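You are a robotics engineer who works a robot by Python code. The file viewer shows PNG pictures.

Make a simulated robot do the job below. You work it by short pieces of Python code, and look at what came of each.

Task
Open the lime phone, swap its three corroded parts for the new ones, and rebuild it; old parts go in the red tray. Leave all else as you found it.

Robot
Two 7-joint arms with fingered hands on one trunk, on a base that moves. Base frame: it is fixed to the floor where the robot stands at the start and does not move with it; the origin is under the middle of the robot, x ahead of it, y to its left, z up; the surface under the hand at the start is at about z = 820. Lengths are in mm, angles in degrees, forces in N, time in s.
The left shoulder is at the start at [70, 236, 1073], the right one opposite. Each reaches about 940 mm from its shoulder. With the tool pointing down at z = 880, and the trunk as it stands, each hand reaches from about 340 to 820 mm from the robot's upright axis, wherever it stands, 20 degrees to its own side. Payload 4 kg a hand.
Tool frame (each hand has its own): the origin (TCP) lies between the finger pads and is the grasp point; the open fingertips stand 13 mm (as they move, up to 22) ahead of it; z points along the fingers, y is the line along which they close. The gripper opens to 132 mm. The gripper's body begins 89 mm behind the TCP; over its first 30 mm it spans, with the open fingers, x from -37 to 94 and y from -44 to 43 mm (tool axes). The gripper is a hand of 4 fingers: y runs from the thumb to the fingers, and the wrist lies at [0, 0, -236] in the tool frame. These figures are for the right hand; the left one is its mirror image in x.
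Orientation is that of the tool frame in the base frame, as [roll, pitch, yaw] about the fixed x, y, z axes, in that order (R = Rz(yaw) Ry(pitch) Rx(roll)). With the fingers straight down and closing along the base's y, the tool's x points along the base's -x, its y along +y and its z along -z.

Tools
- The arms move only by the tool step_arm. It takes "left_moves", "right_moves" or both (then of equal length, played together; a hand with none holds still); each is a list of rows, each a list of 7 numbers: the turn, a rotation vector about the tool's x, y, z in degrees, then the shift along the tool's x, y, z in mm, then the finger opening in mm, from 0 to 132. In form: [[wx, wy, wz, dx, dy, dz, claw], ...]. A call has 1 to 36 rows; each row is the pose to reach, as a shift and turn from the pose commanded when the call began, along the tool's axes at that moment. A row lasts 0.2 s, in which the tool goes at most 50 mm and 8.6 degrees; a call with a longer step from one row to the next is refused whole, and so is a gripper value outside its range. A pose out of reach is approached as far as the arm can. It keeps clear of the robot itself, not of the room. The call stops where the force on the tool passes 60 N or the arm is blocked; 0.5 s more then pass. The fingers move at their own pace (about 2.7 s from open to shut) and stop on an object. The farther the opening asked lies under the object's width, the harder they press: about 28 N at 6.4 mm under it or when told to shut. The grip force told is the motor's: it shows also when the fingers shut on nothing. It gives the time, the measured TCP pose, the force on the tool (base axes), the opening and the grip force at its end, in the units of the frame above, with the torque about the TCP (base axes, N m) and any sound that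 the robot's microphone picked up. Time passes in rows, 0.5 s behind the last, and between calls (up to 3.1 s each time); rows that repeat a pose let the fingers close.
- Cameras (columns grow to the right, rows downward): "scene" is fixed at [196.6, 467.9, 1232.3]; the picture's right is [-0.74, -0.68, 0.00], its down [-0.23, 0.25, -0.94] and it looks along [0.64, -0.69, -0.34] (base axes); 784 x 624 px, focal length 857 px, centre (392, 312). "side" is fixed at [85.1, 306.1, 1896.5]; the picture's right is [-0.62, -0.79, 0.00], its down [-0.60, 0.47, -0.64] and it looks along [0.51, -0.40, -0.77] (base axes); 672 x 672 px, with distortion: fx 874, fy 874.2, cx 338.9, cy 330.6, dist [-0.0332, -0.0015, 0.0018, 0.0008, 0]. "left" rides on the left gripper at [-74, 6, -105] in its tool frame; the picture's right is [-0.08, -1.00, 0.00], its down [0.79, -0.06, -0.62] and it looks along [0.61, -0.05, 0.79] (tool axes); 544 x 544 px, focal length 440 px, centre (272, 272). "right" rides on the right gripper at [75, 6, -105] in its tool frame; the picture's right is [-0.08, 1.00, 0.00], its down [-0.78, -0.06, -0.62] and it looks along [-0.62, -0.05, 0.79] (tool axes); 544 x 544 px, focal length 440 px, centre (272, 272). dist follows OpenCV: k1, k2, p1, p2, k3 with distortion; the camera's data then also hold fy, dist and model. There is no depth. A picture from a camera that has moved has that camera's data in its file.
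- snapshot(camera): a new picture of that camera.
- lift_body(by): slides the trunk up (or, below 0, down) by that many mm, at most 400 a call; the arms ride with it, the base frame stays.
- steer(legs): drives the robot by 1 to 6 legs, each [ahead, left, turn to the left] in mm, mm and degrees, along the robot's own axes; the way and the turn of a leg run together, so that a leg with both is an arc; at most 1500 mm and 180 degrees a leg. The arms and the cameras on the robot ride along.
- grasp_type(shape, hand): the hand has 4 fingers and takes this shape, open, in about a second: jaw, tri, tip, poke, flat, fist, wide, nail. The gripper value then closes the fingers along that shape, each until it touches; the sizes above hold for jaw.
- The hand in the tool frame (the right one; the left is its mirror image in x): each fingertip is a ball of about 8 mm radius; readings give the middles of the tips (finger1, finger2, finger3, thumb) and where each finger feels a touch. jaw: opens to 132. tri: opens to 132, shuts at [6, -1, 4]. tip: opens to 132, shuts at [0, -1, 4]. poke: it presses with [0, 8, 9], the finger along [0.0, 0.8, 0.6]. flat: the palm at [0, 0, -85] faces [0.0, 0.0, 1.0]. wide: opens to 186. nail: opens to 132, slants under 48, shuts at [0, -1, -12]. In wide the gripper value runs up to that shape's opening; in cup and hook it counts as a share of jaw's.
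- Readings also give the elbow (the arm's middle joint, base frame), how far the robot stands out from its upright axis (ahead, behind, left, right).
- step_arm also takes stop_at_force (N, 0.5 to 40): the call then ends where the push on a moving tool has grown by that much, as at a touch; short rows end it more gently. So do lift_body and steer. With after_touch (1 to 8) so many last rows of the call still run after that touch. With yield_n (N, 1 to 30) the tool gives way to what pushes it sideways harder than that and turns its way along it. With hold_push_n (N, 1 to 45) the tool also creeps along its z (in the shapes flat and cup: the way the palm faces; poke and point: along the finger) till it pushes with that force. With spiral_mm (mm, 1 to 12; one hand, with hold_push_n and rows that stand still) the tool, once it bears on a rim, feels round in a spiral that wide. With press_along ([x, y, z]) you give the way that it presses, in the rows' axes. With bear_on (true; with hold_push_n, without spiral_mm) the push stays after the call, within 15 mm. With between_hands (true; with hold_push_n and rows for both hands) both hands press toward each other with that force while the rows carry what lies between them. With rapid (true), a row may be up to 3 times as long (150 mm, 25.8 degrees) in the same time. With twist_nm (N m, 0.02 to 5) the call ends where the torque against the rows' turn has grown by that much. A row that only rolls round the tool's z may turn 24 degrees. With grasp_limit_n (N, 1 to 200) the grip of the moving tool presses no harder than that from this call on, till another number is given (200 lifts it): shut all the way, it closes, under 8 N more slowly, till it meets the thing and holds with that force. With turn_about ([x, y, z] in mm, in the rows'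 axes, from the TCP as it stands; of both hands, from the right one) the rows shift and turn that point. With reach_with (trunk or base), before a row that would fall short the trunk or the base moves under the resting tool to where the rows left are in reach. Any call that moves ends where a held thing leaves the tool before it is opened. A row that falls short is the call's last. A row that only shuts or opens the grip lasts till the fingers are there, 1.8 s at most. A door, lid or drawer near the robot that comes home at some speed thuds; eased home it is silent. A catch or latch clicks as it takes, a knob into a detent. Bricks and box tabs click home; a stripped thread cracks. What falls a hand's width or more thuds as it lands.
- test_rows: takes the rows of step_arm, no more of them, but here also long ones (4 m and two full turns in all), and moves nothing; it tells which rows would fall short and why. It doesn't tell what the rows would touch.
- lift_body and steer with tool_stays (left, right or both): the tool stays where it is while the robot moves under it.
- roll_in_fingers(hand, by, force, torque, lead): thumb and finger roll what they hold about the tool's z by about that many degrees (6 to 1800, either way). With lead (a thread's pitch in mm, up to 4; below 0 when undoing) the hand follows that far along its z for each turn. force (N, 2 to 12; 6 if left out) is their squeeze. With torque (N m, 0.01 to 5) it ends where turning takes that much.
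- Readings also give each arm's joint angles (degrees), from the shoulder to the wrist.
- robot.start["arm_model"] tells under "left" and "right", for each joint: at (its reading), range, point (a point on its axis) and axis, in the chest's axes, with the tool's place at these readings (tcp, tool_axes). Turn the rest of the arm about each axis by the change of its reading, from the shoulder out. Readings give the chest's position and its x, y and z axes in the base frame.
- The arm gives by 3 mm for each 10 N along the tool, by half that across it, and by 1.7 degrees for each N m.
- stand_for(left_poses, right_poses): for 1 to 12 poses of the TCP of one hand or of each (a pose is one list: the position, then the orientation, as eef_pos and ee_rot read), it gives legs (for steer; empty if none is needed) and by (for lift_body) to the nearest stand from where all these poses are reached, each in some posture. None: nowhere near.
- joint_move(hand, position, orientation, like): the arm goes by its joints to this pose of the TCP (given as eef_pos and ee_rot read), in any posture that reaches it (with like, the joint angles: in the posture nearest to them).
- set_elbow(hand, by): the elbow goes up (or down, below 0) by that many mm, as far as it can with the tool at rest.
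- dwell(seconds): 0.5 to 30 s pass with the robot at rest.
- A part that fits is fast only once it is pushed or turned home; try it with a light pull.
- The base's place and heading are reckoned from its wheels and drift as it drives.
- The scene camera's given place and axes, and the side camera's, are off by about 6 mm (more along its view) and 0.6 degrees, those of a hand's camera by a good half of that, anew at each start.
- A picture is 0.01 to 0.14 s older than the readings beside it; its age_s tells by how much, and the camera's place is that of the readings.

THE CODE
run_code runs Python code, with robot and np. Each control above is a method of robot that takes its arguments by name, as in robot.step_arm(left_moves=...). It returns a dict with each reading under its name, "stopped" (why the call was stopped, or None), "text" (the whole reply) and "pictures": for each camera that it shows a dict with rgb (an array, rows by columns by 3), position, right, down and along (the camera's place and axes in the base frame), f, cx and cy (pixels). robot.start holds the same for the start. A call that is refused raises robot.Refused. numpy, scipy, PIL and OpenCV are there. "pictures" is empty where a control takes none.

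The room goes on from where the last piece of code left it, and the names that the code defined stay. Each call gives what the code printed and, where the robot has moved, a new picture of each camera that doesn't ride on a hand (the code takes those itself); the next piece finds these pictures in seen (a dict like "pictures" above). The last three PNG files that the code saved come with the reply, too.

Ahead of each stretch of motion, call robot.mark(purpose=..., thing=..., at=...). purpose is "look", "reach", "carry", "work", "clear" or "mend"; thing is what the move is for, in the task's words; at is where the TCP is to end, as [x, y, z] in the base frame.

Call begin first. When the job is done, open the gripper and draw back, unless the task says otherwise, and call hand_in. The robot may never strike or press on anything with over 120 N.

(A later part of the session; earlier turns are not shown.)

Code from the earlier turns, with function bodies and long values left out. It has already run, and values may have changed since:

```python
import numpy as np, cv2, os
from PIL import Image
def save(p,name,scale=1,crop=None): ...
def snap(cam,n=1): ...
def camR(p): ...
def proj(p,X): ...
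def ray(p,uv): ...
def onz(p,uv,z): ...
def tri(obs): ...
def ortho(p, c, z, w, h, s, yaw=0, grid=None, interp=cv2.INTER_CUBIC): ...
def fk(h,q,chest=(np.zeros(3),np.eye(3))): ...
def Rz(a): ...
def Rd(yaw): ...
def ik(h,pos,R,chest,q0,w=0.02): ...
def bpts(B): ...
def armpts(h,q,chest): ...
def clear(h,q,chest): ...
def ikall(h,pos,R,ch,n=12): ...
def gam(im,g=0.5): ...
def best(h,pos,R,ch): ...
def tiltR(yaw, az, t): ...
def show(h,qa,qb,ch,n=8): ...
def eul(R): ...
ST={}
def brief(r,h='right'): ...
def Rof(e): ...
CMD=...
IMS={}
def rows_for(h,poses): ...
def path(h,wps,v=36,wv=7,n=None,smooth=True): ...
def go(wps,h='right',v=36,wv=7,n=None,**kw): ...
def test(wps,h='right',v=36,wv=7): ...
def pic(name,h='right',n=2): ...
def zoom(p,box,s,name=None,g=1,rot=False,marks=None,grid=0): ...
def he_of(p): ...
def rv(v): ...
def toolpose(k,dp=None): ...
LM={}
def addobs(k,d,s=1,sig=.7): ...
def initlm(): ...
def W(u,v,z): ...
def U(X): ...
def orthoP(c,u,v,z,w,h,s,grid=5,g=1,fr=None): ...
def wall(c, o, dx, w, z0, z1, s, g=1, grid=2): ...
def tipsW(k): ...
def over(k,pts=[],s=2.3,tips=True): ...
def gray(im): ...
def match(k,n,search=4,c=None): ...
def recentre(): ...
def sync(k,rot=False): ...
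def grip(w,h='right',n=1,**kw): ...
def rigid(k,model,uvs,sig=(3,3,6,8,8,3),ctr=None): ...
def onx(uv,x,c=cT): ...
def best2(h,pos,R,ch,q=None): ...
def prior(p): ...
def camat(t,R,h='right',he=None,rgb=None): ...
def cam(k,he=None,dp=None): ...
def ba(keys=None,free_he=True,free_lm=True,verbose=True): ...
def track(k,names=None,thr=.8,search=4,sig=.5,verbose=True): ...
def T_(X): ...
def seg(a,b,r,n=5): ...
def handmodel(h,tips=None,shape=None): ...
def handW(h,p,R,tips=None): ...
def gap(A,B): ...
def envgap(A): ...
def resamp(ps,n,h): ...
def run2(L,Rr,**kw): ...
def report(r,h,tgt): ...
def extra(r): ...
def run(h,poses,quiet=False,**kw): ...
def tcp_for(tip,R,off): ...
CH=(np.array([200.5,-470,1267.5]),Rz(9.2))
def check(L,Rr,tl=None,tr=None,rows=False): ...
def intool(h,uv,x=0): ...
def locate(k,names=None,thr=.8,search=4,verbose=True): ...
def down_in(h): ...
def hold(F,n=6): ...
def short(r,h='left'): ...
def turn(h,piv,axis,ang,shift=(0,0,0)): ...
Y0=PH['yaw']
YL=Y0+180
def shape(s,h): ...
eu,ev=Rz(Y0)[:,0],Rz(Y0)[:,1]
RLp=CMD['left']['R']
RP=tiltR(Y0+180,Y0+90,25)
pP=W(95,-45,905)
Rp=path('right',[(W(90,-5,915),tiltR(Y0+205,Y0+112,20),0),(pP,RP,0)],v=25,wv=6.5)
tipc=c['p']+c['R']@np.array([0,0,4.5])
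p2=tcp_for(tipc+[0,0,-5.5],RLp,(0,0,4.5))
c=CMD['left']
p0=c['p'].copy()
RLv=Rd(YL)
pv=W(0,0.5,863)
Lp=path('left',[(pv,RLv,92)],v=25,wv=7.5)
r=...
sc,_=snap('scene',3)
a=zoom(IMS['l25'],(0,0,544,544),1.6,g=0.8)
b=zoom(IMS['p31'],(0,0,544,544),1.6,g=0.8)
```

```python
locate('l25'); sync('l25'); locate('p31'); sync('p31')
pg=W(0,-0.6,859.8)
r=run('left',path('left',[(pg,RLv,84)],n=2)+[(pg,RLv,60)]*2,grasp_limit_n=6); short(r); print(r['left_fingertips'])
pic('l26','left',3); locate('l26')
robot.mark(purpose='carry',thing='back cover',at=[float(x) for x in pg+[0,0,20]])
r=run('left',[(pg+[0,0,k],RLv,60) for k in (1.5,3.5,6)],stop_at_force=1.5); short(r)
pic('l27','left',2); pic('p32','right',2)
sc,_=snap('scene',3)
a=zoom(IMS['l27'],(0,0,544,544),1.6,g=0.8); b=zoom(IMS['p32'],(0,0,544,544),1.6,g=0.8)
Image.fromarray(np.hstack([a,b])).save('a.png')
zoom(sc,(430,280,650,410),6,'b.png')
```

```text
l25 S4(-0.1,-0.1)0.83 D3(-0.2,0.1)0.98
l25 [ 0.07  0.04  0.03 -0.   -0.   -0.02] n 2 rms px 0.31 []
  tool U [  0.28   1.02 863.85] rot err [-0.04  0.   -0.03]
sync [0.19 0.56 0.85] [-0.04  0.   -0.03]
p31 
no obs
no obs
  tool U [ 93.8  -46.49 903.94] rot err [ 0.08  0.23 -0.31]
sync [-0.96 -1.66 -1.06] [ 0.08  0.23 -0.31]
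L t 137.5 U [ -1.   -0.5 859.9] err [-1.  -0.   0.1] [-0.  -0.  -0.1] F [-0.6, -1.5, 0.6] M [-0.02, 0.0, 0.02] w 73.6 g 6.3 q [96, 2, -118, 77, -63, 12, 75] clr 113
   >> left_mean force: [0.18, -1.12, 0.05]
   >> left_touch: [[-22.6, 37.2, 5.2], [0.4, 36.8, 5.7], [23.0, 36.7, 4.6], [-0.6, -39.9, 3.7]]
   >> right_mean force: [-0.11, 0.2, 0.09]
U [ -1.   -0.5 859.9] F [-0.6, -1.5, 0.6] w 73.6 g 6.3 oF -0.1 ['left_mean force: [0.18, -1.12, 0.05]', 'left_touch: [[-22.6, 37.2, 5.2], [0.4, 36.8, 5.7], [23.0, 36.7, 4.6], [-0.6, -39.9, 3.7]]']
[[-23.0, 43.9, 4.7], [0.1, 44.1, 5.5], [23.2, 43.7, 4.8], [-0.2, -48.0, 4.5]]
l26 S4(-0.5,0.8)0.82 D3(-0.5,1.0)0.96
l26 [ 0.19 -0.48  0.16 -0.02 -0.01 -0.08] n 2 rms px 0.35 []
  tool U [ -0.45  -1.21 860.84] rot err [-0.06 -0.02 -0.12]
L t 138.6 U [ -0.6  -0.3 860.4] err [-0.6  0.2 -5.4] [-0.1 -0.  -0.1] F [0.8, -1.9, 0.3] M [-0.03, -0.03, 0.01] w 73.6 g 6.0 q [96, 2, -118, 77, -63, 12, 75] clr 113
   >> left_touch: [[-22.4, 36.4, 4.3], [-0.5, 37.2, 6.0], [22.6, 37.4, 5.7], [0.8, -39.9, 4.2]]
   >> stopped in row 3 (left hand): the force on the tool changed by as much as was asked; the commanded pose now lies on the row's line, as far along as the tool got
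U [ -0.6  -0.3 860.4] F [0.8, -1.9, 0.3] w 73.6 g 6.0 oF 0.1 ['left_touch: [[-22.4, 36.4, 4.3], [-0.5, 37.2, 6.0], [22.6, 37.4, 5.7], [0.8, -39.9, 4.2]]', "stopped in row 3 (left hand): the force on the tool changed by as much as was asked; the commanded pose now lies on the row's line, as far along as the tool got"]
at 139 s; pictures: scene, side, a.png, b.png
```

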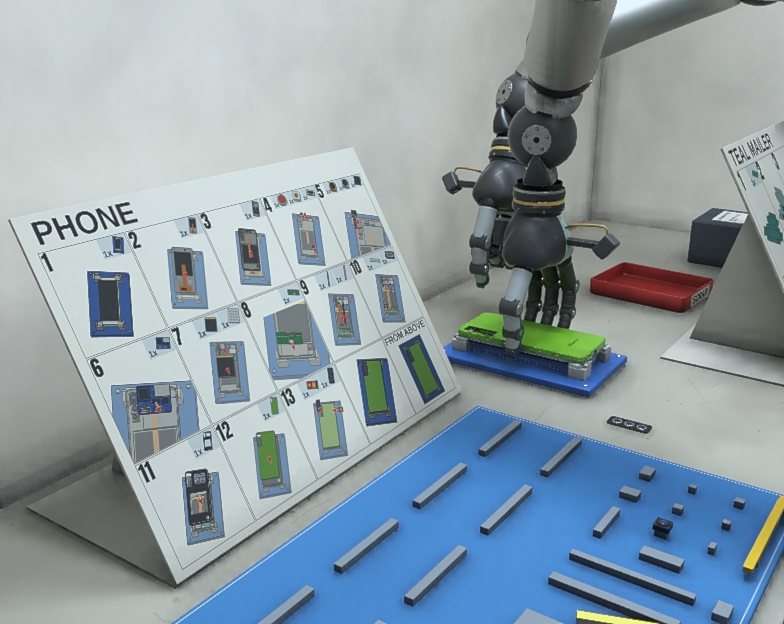

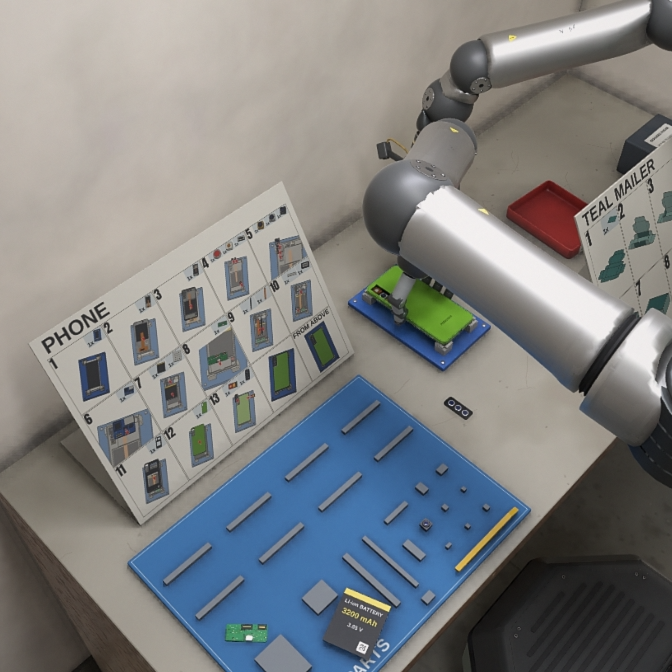

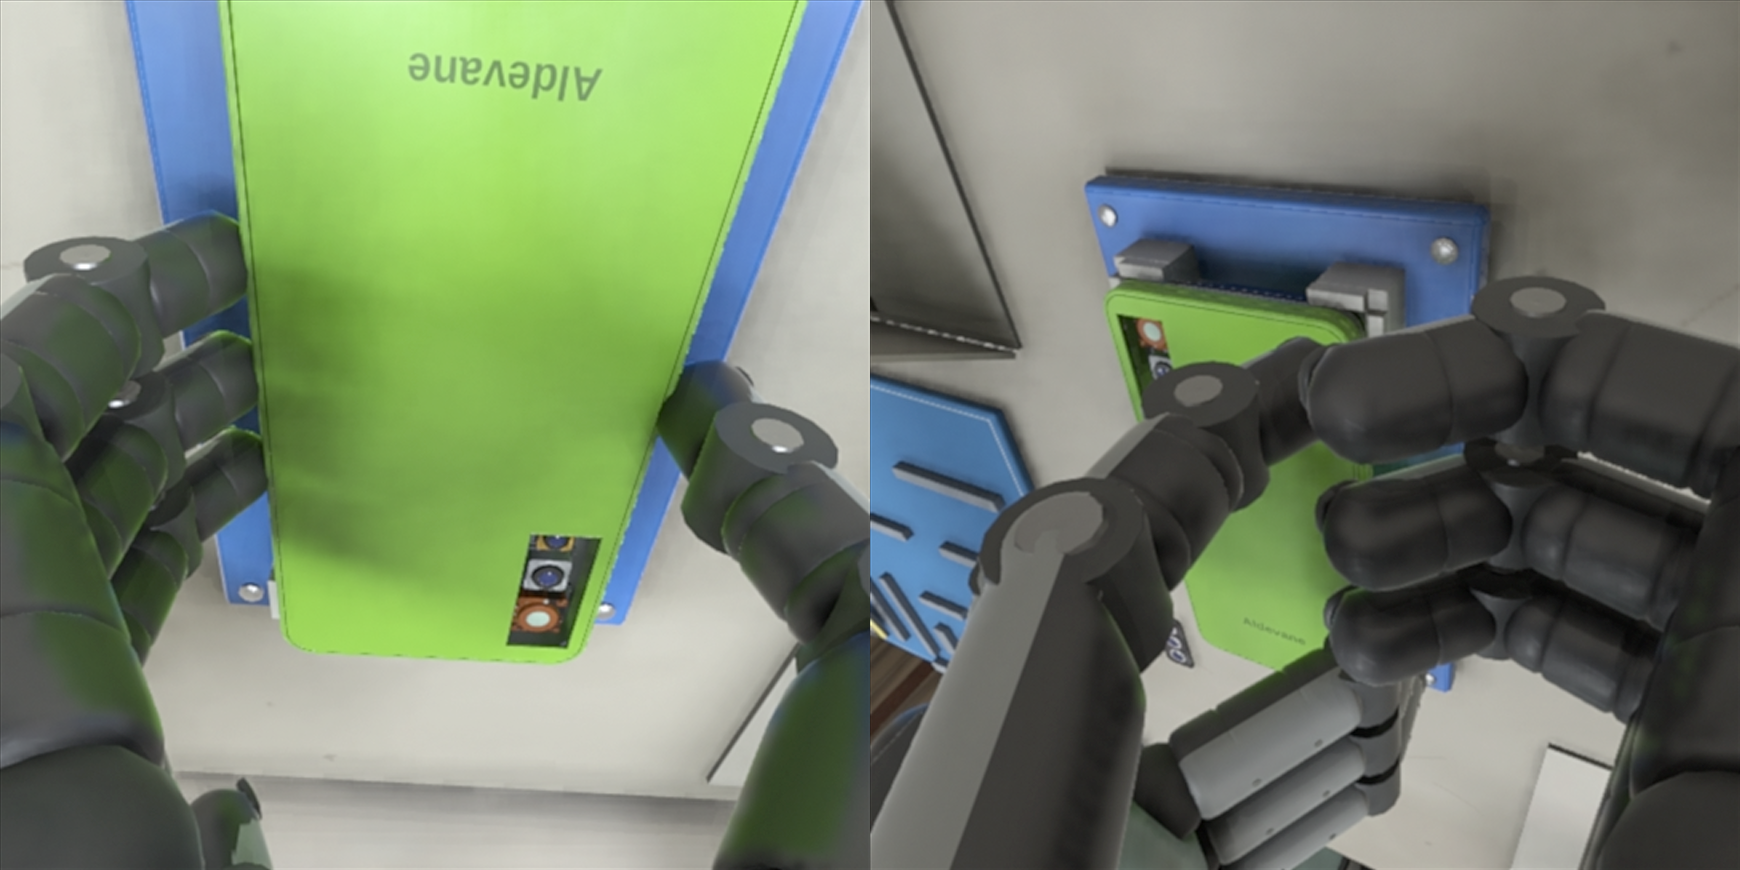

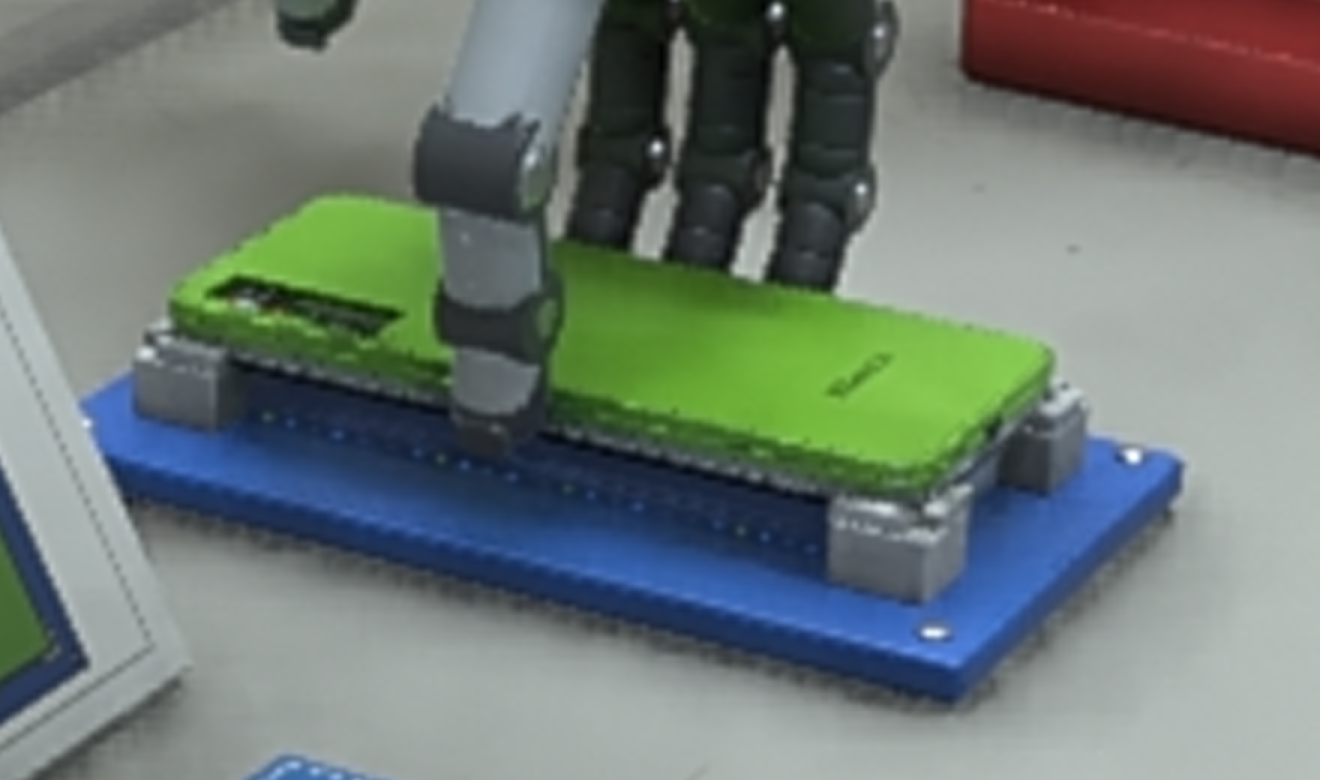

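```python
p0=CMD['left']['p'].copy()
r=run('left',[(p0-0.7*ev+[0,0,k],RLv,60) for k in (0.5,2,3.5,5)],stop_at_force=3.5); short(r)
pic('l28','left',2); pic('p33','right',2)
sc,_=snap('scene',3)
a=zoom(IMS['l28'],(0,0,544,544),1.6,g=0.8); b=zoom(IMS['p33'],(0,0,544,544),1.6,g=0.8)
Image.fromarray(np.hstack([a,b])).save('a.png')
zoom(sc,(430,280,650,410),6,'b.png')
```

```text
L t 139.7 U [  1.4  -1.4 864.4] err [ 2. -0. -1.] [-0.  -0.  -0.1] F [-1.4, -0.8, -0.6] M [0.03, -0.02, 0.0] w 73.6 g 5.8 q [97, 2, -117, 77, -64, 12, 75] clr 114
   >> left_touch: [[-22.9, 36.6, 4.3], [-0.5, 37.0, 4.8], [23.1, 37.2, 4.7], [-0.4, -39.4, 4.1]]
U [  1.4  -1.4 864.4] F [-1.4, -0.8, -0.6] w 73.6 g 5.8 oF 1.1 ['left_touch: [[-22.9, 36.6, 4.3], [-0.5, 37.0, 4.8], [23.1, 37.2, 4.7], [-0.4, -39.4, 4.1]]']
at 140 s; pictures: scene, side, a.png, b.png
```

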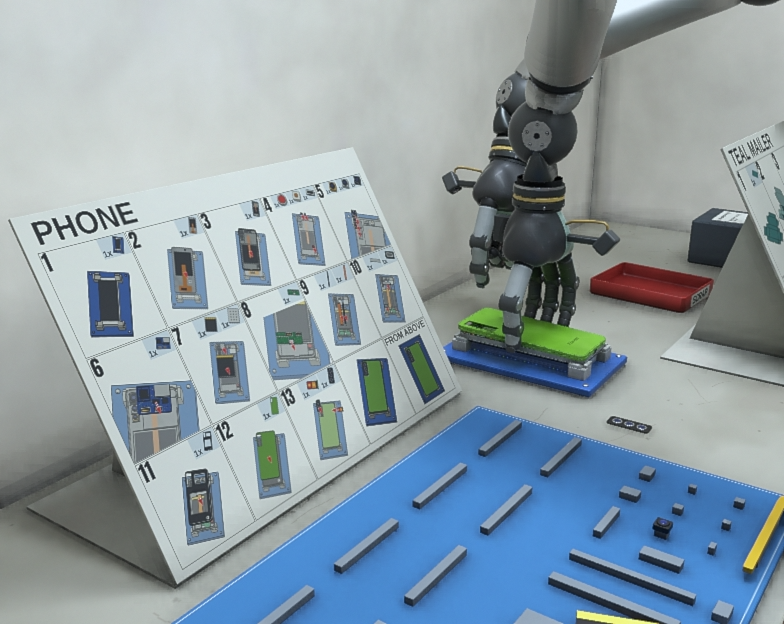

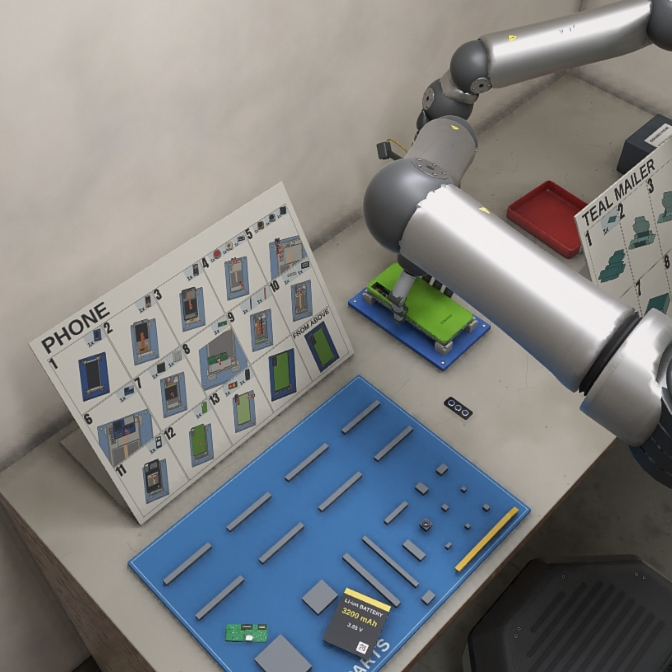

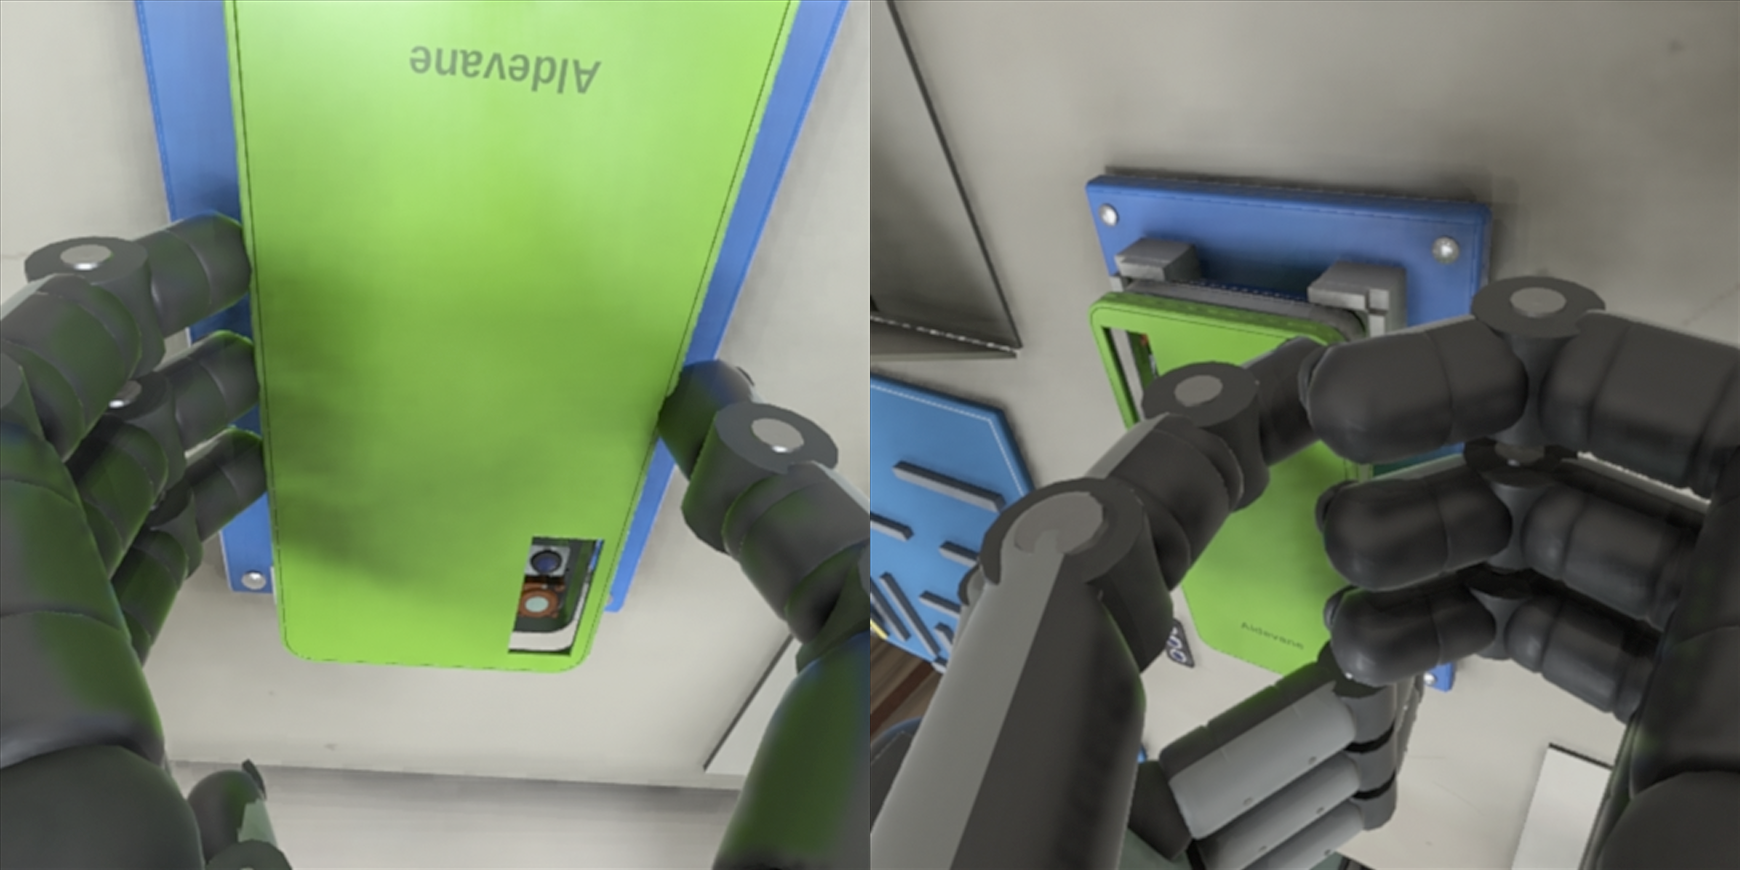

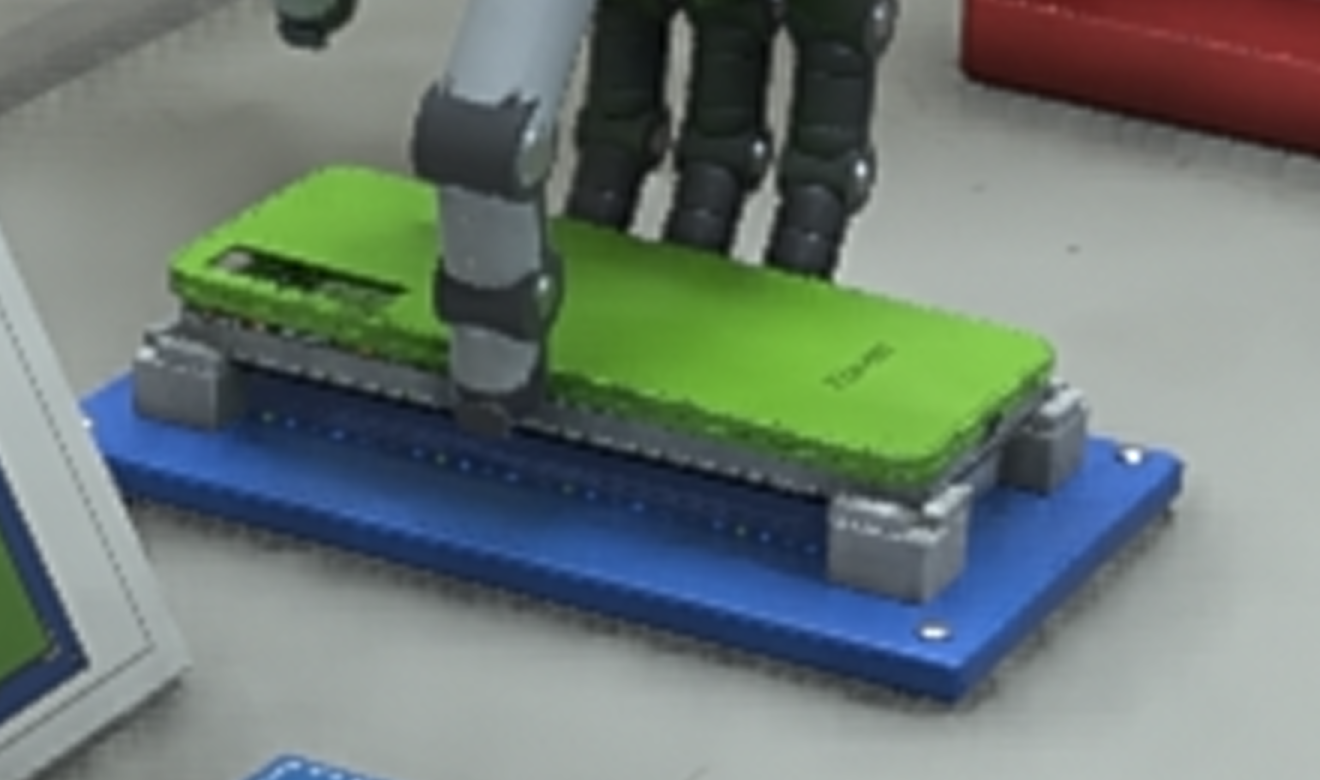

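```python
p0=CMD['left']['p'].copy()
r=run('left',[(p0-1.2*eu+[0,0,k],RLv,60) for k in (0.7,2.5,5,9,14)],stop_at_force=2.5); short(r)
RC=Rd(Y0+270); pc=W(-99,265,862)
Lp=path('left',[(W(-15,25,895),Rd(YL+5),60),(W(-85,150,900),Rd(YL+45),60),(W(-99,255,880),Rd(YL+85),60),(pc,RC,60)],v=36,wv=7)
print(check(Lp,[],rows=True)); print(best2('left',W(-99,265,838),RC,CH,ST['left_joint angles']))
pic('l29','left',2)
sc,_=snap('scene',3)
zoom(IMS['l29'],(0,0,544,544),1.6,'a.png',g=0.8)
zoom(sc,(430,280,650,410),6,'b.png')
```

```text
L t 141.1 U [  1.1   0.  879.1] err [ 2.7  1.5 -0.3] [-0.2 -0.   0. ] F [-0.1, -0.9, -0.4] M [0.02, -0.01, 0.0] w 73.5 g 6.4 q [98, 3, -116, 79, -65, 13, 76] clr 119
   >> left_touch: [[-22.6, 37.3, 5.2], [-0.1, 36.8, 5.2], [23.7, 36.4, 5.0], [0.1, -39.8, 3.9]]
U [  1.1   0.  879.1] F [-0.1, -0.9, -0.4] w 73.5 g 6.4 oF -0.8 ['left_touch: [[-22.6, 37.3, 5.2], [-0.1, 36.8, 5.2], [23.7, 36.4, 5.0], [0.1, -39.8, 3.9]]']
rows 16 hand gap min 33 end 250 env L 70 R 147
['every row is in reach']
True
(array([  97.56,   47.35, -123.27,  110.93,  -62.4 ,   -4.59,  150.51]), np.float64(0.0007157864473502264))
at 141 s; pictures: scene, side, a.png, b.png
```

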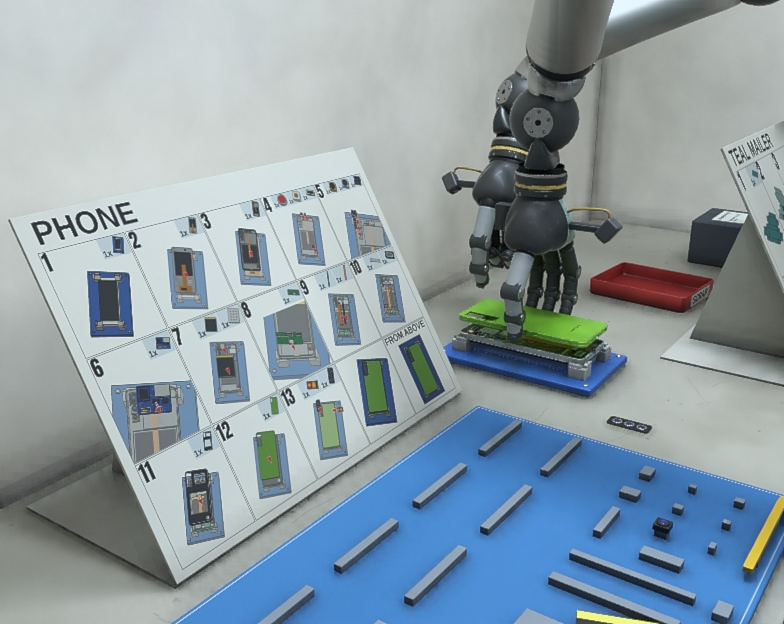

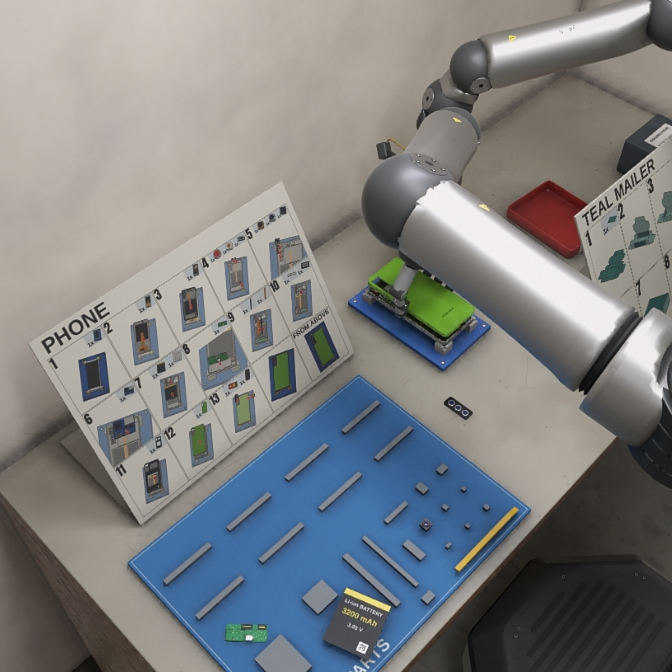

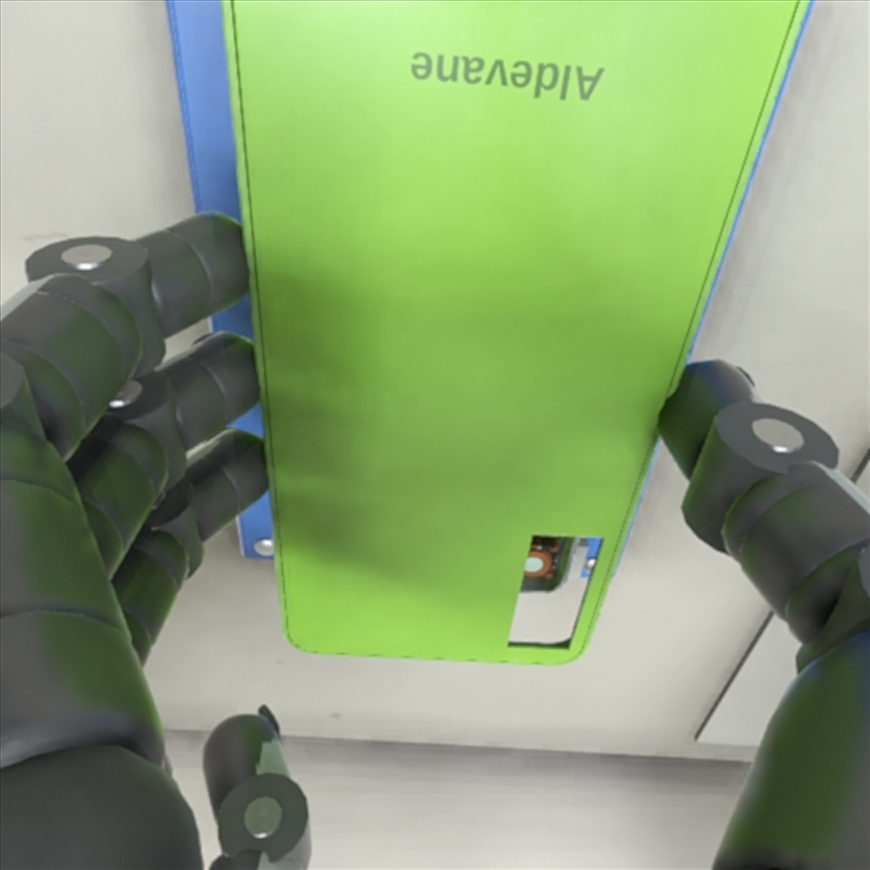

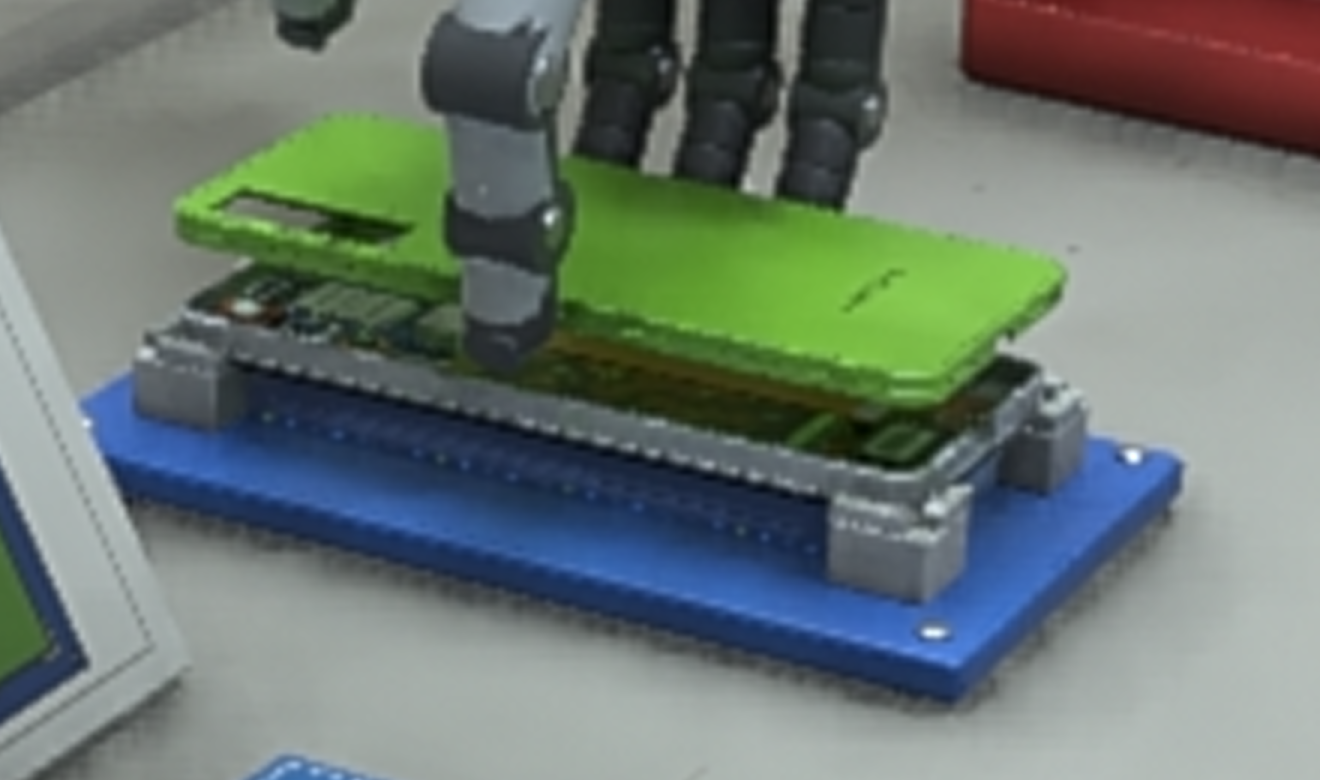

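```python
locate('l29',['D3','D4','D2'])
robot.mark(purpose='carry',thing='back cover',at=[float(x) for x in W(-99,265,839)])
r=run('left',Lp)
pic('l30','left',2); pic('p34','right',3)
sc,_=snap('scene',3); sd,_=snap('side',4)
a=zoom(IMS['l30'],(0,0,544,544),1.6,g=0.8); b=zoom(IMS['p34'],(0,0,544,544),1.6,g=0.8)
Image.fromarray(np.hstack([a,b])).save('a.png')
zoom(sc,(330,380,660,600),4,'b.png')
Image.fromarray(orthoP(sd,-4,14,855,120,200,5,grid=0,g=.7)).save('c.png')
```

```text
l29 D3(-0.5,1.3)0.98
l29 [ 0.1  -0.67  0.11 -0.03 -0.02 -0.11] n 1 rms px 0.28 []
  tool U [ -0.12  -1.76 879.82] rot err [-0.12 -0.01 -0.1 ]
L t 145.2 U [-98.  265.9 862.9] err [0.8 1.  0.9] [ 0.  -0.1  0.1] F [-0.3, -0.2, -0.5] M [0.0, 0.0, -0.02] w 73.5 g 6.0 q [94, 50, -113, 113, -70, -5, 150] clr 134
   >> left_touch: [[-23.1, 37.0, 4.7], [-0.7, 37.0, 5.1], [22.8, 37.3, 5.3], [0.3, -40.3, 4.2]]
at 145 s; pictures: scene, side, a.png, b.png, c.png
```

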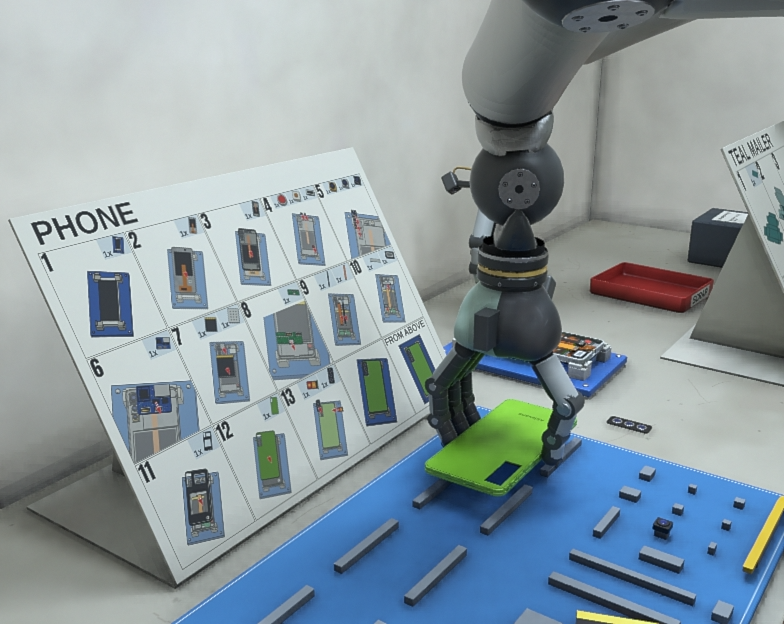

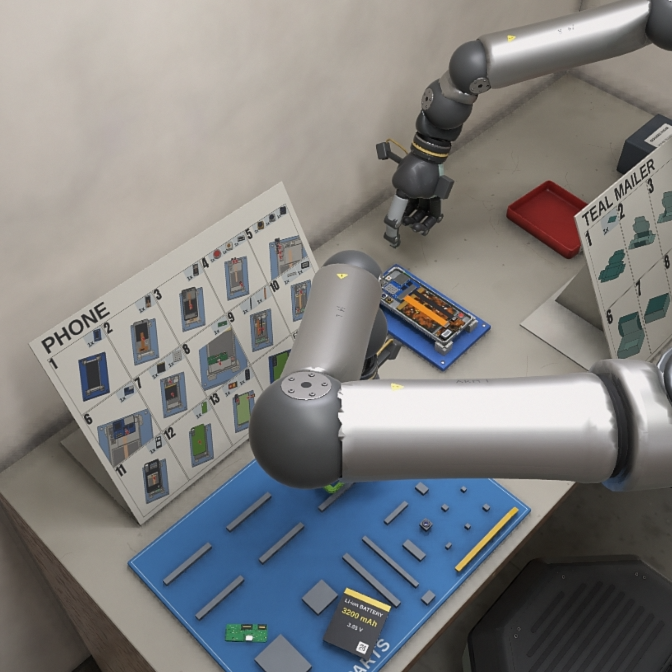

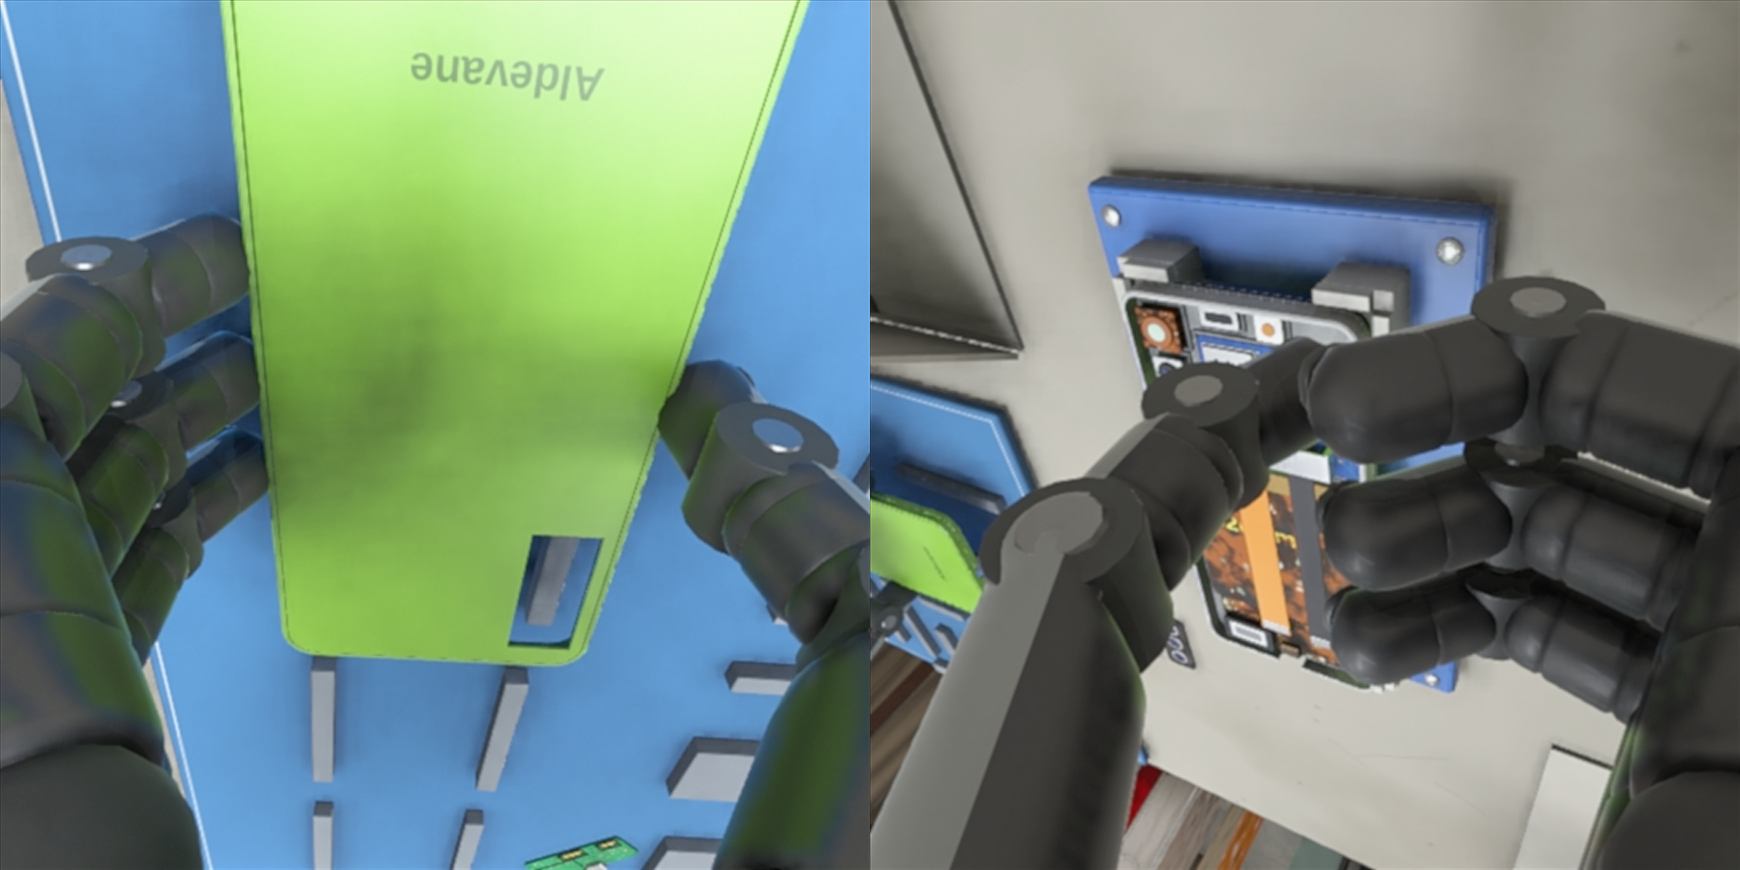

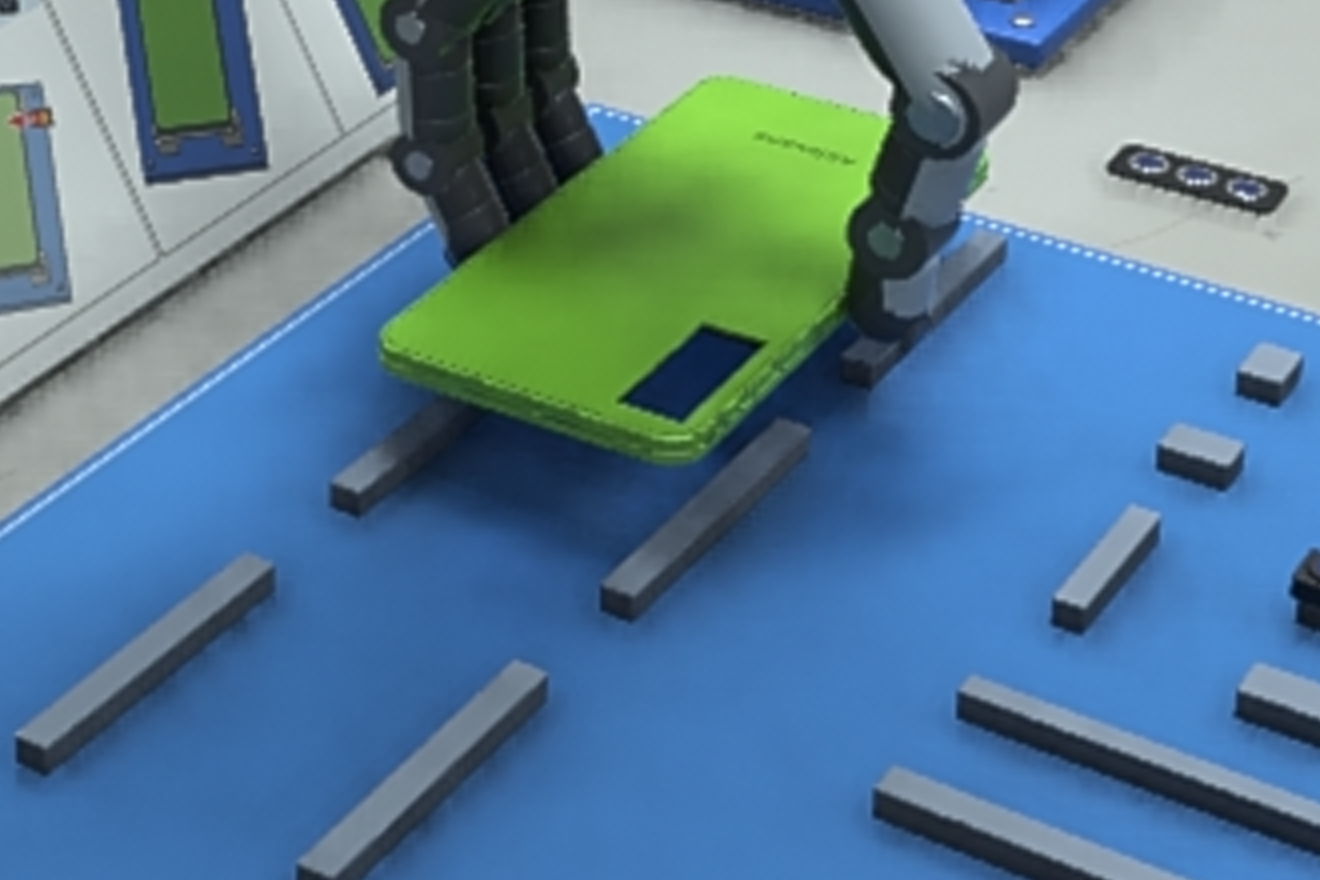

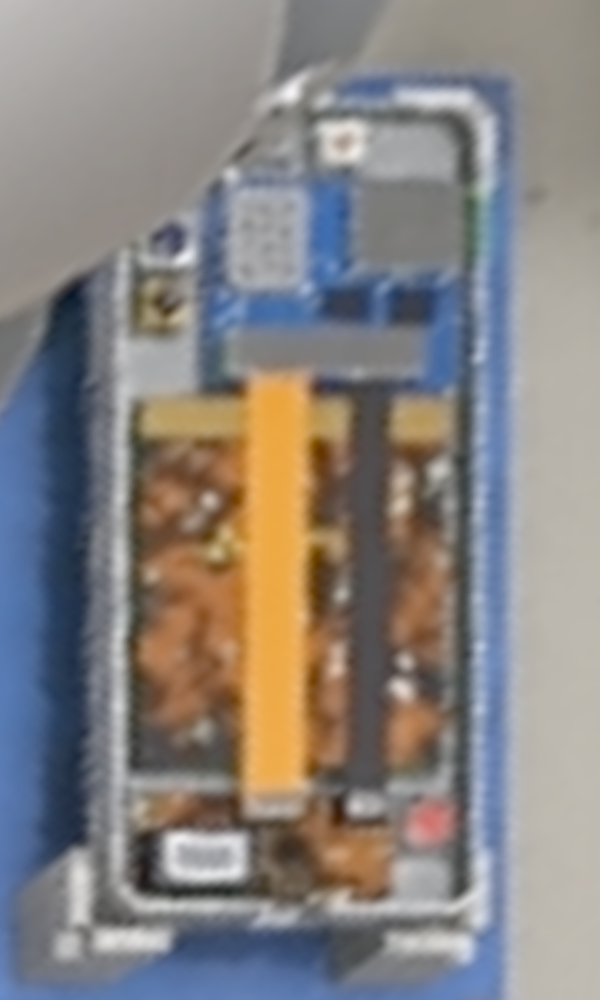

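```python
sc,_=snap('scene',8)
a=zoom(sc,(160,420,260,560),7); b=zoom(sc,(235,380,335,520),7)
Image.fromarray(np.hstack([a,b])).save('a.png')
pic('p35','right',6)
a=zoom(IMS['p35'],(0,290,100,410),7,g=.7); b=zoom(sc,(415,440,535,510),8,g=.7)
im=np.zeros((840,700+960,3),np.uint8); im[:,:700]=a; im[:560,700:]=b
Image.fromarray(im).save('b.png')
print(list(IMS.keys()))
zoom(IMS['p35'],(140,160,330,440),5,'c.png',g=.7,rot=True)
```

```text
['p0', 'p1', 'p2', 'p3', 'p4', 'p5', 'p6', 'p7', 'p8', 'p9', 'p10', 'q0', 'q1', 'q2', 'q3', 'p11', 'p12', 'p13', 'l0', 'p14', 'l1', 'p15', 'l2', 'p16', 'l3', 'p17', 'l4', 'p18', 'l5', 'p19', 'l6', 'l7', 'l8', 'l9', 'l10', 'l11', 'p20', 'l12', 'p21', 'l13', 'p22', 'l14', 'l15', 'p23', 'l16', 'l17', 'l18', 'p24', 'l19', 'p25', 'l20', 'p26', 'l21', 'p27', 'l22', 'p28', 'l23', 'p29', 'l24', 'p30', 'l25', 'p31', 'l26', 'l27', 'p32', 'l28', 'p33', 'l29', 'l30', 'p34', 'p35']
at 145 s; pictures: a.png, b.png, c.png
```

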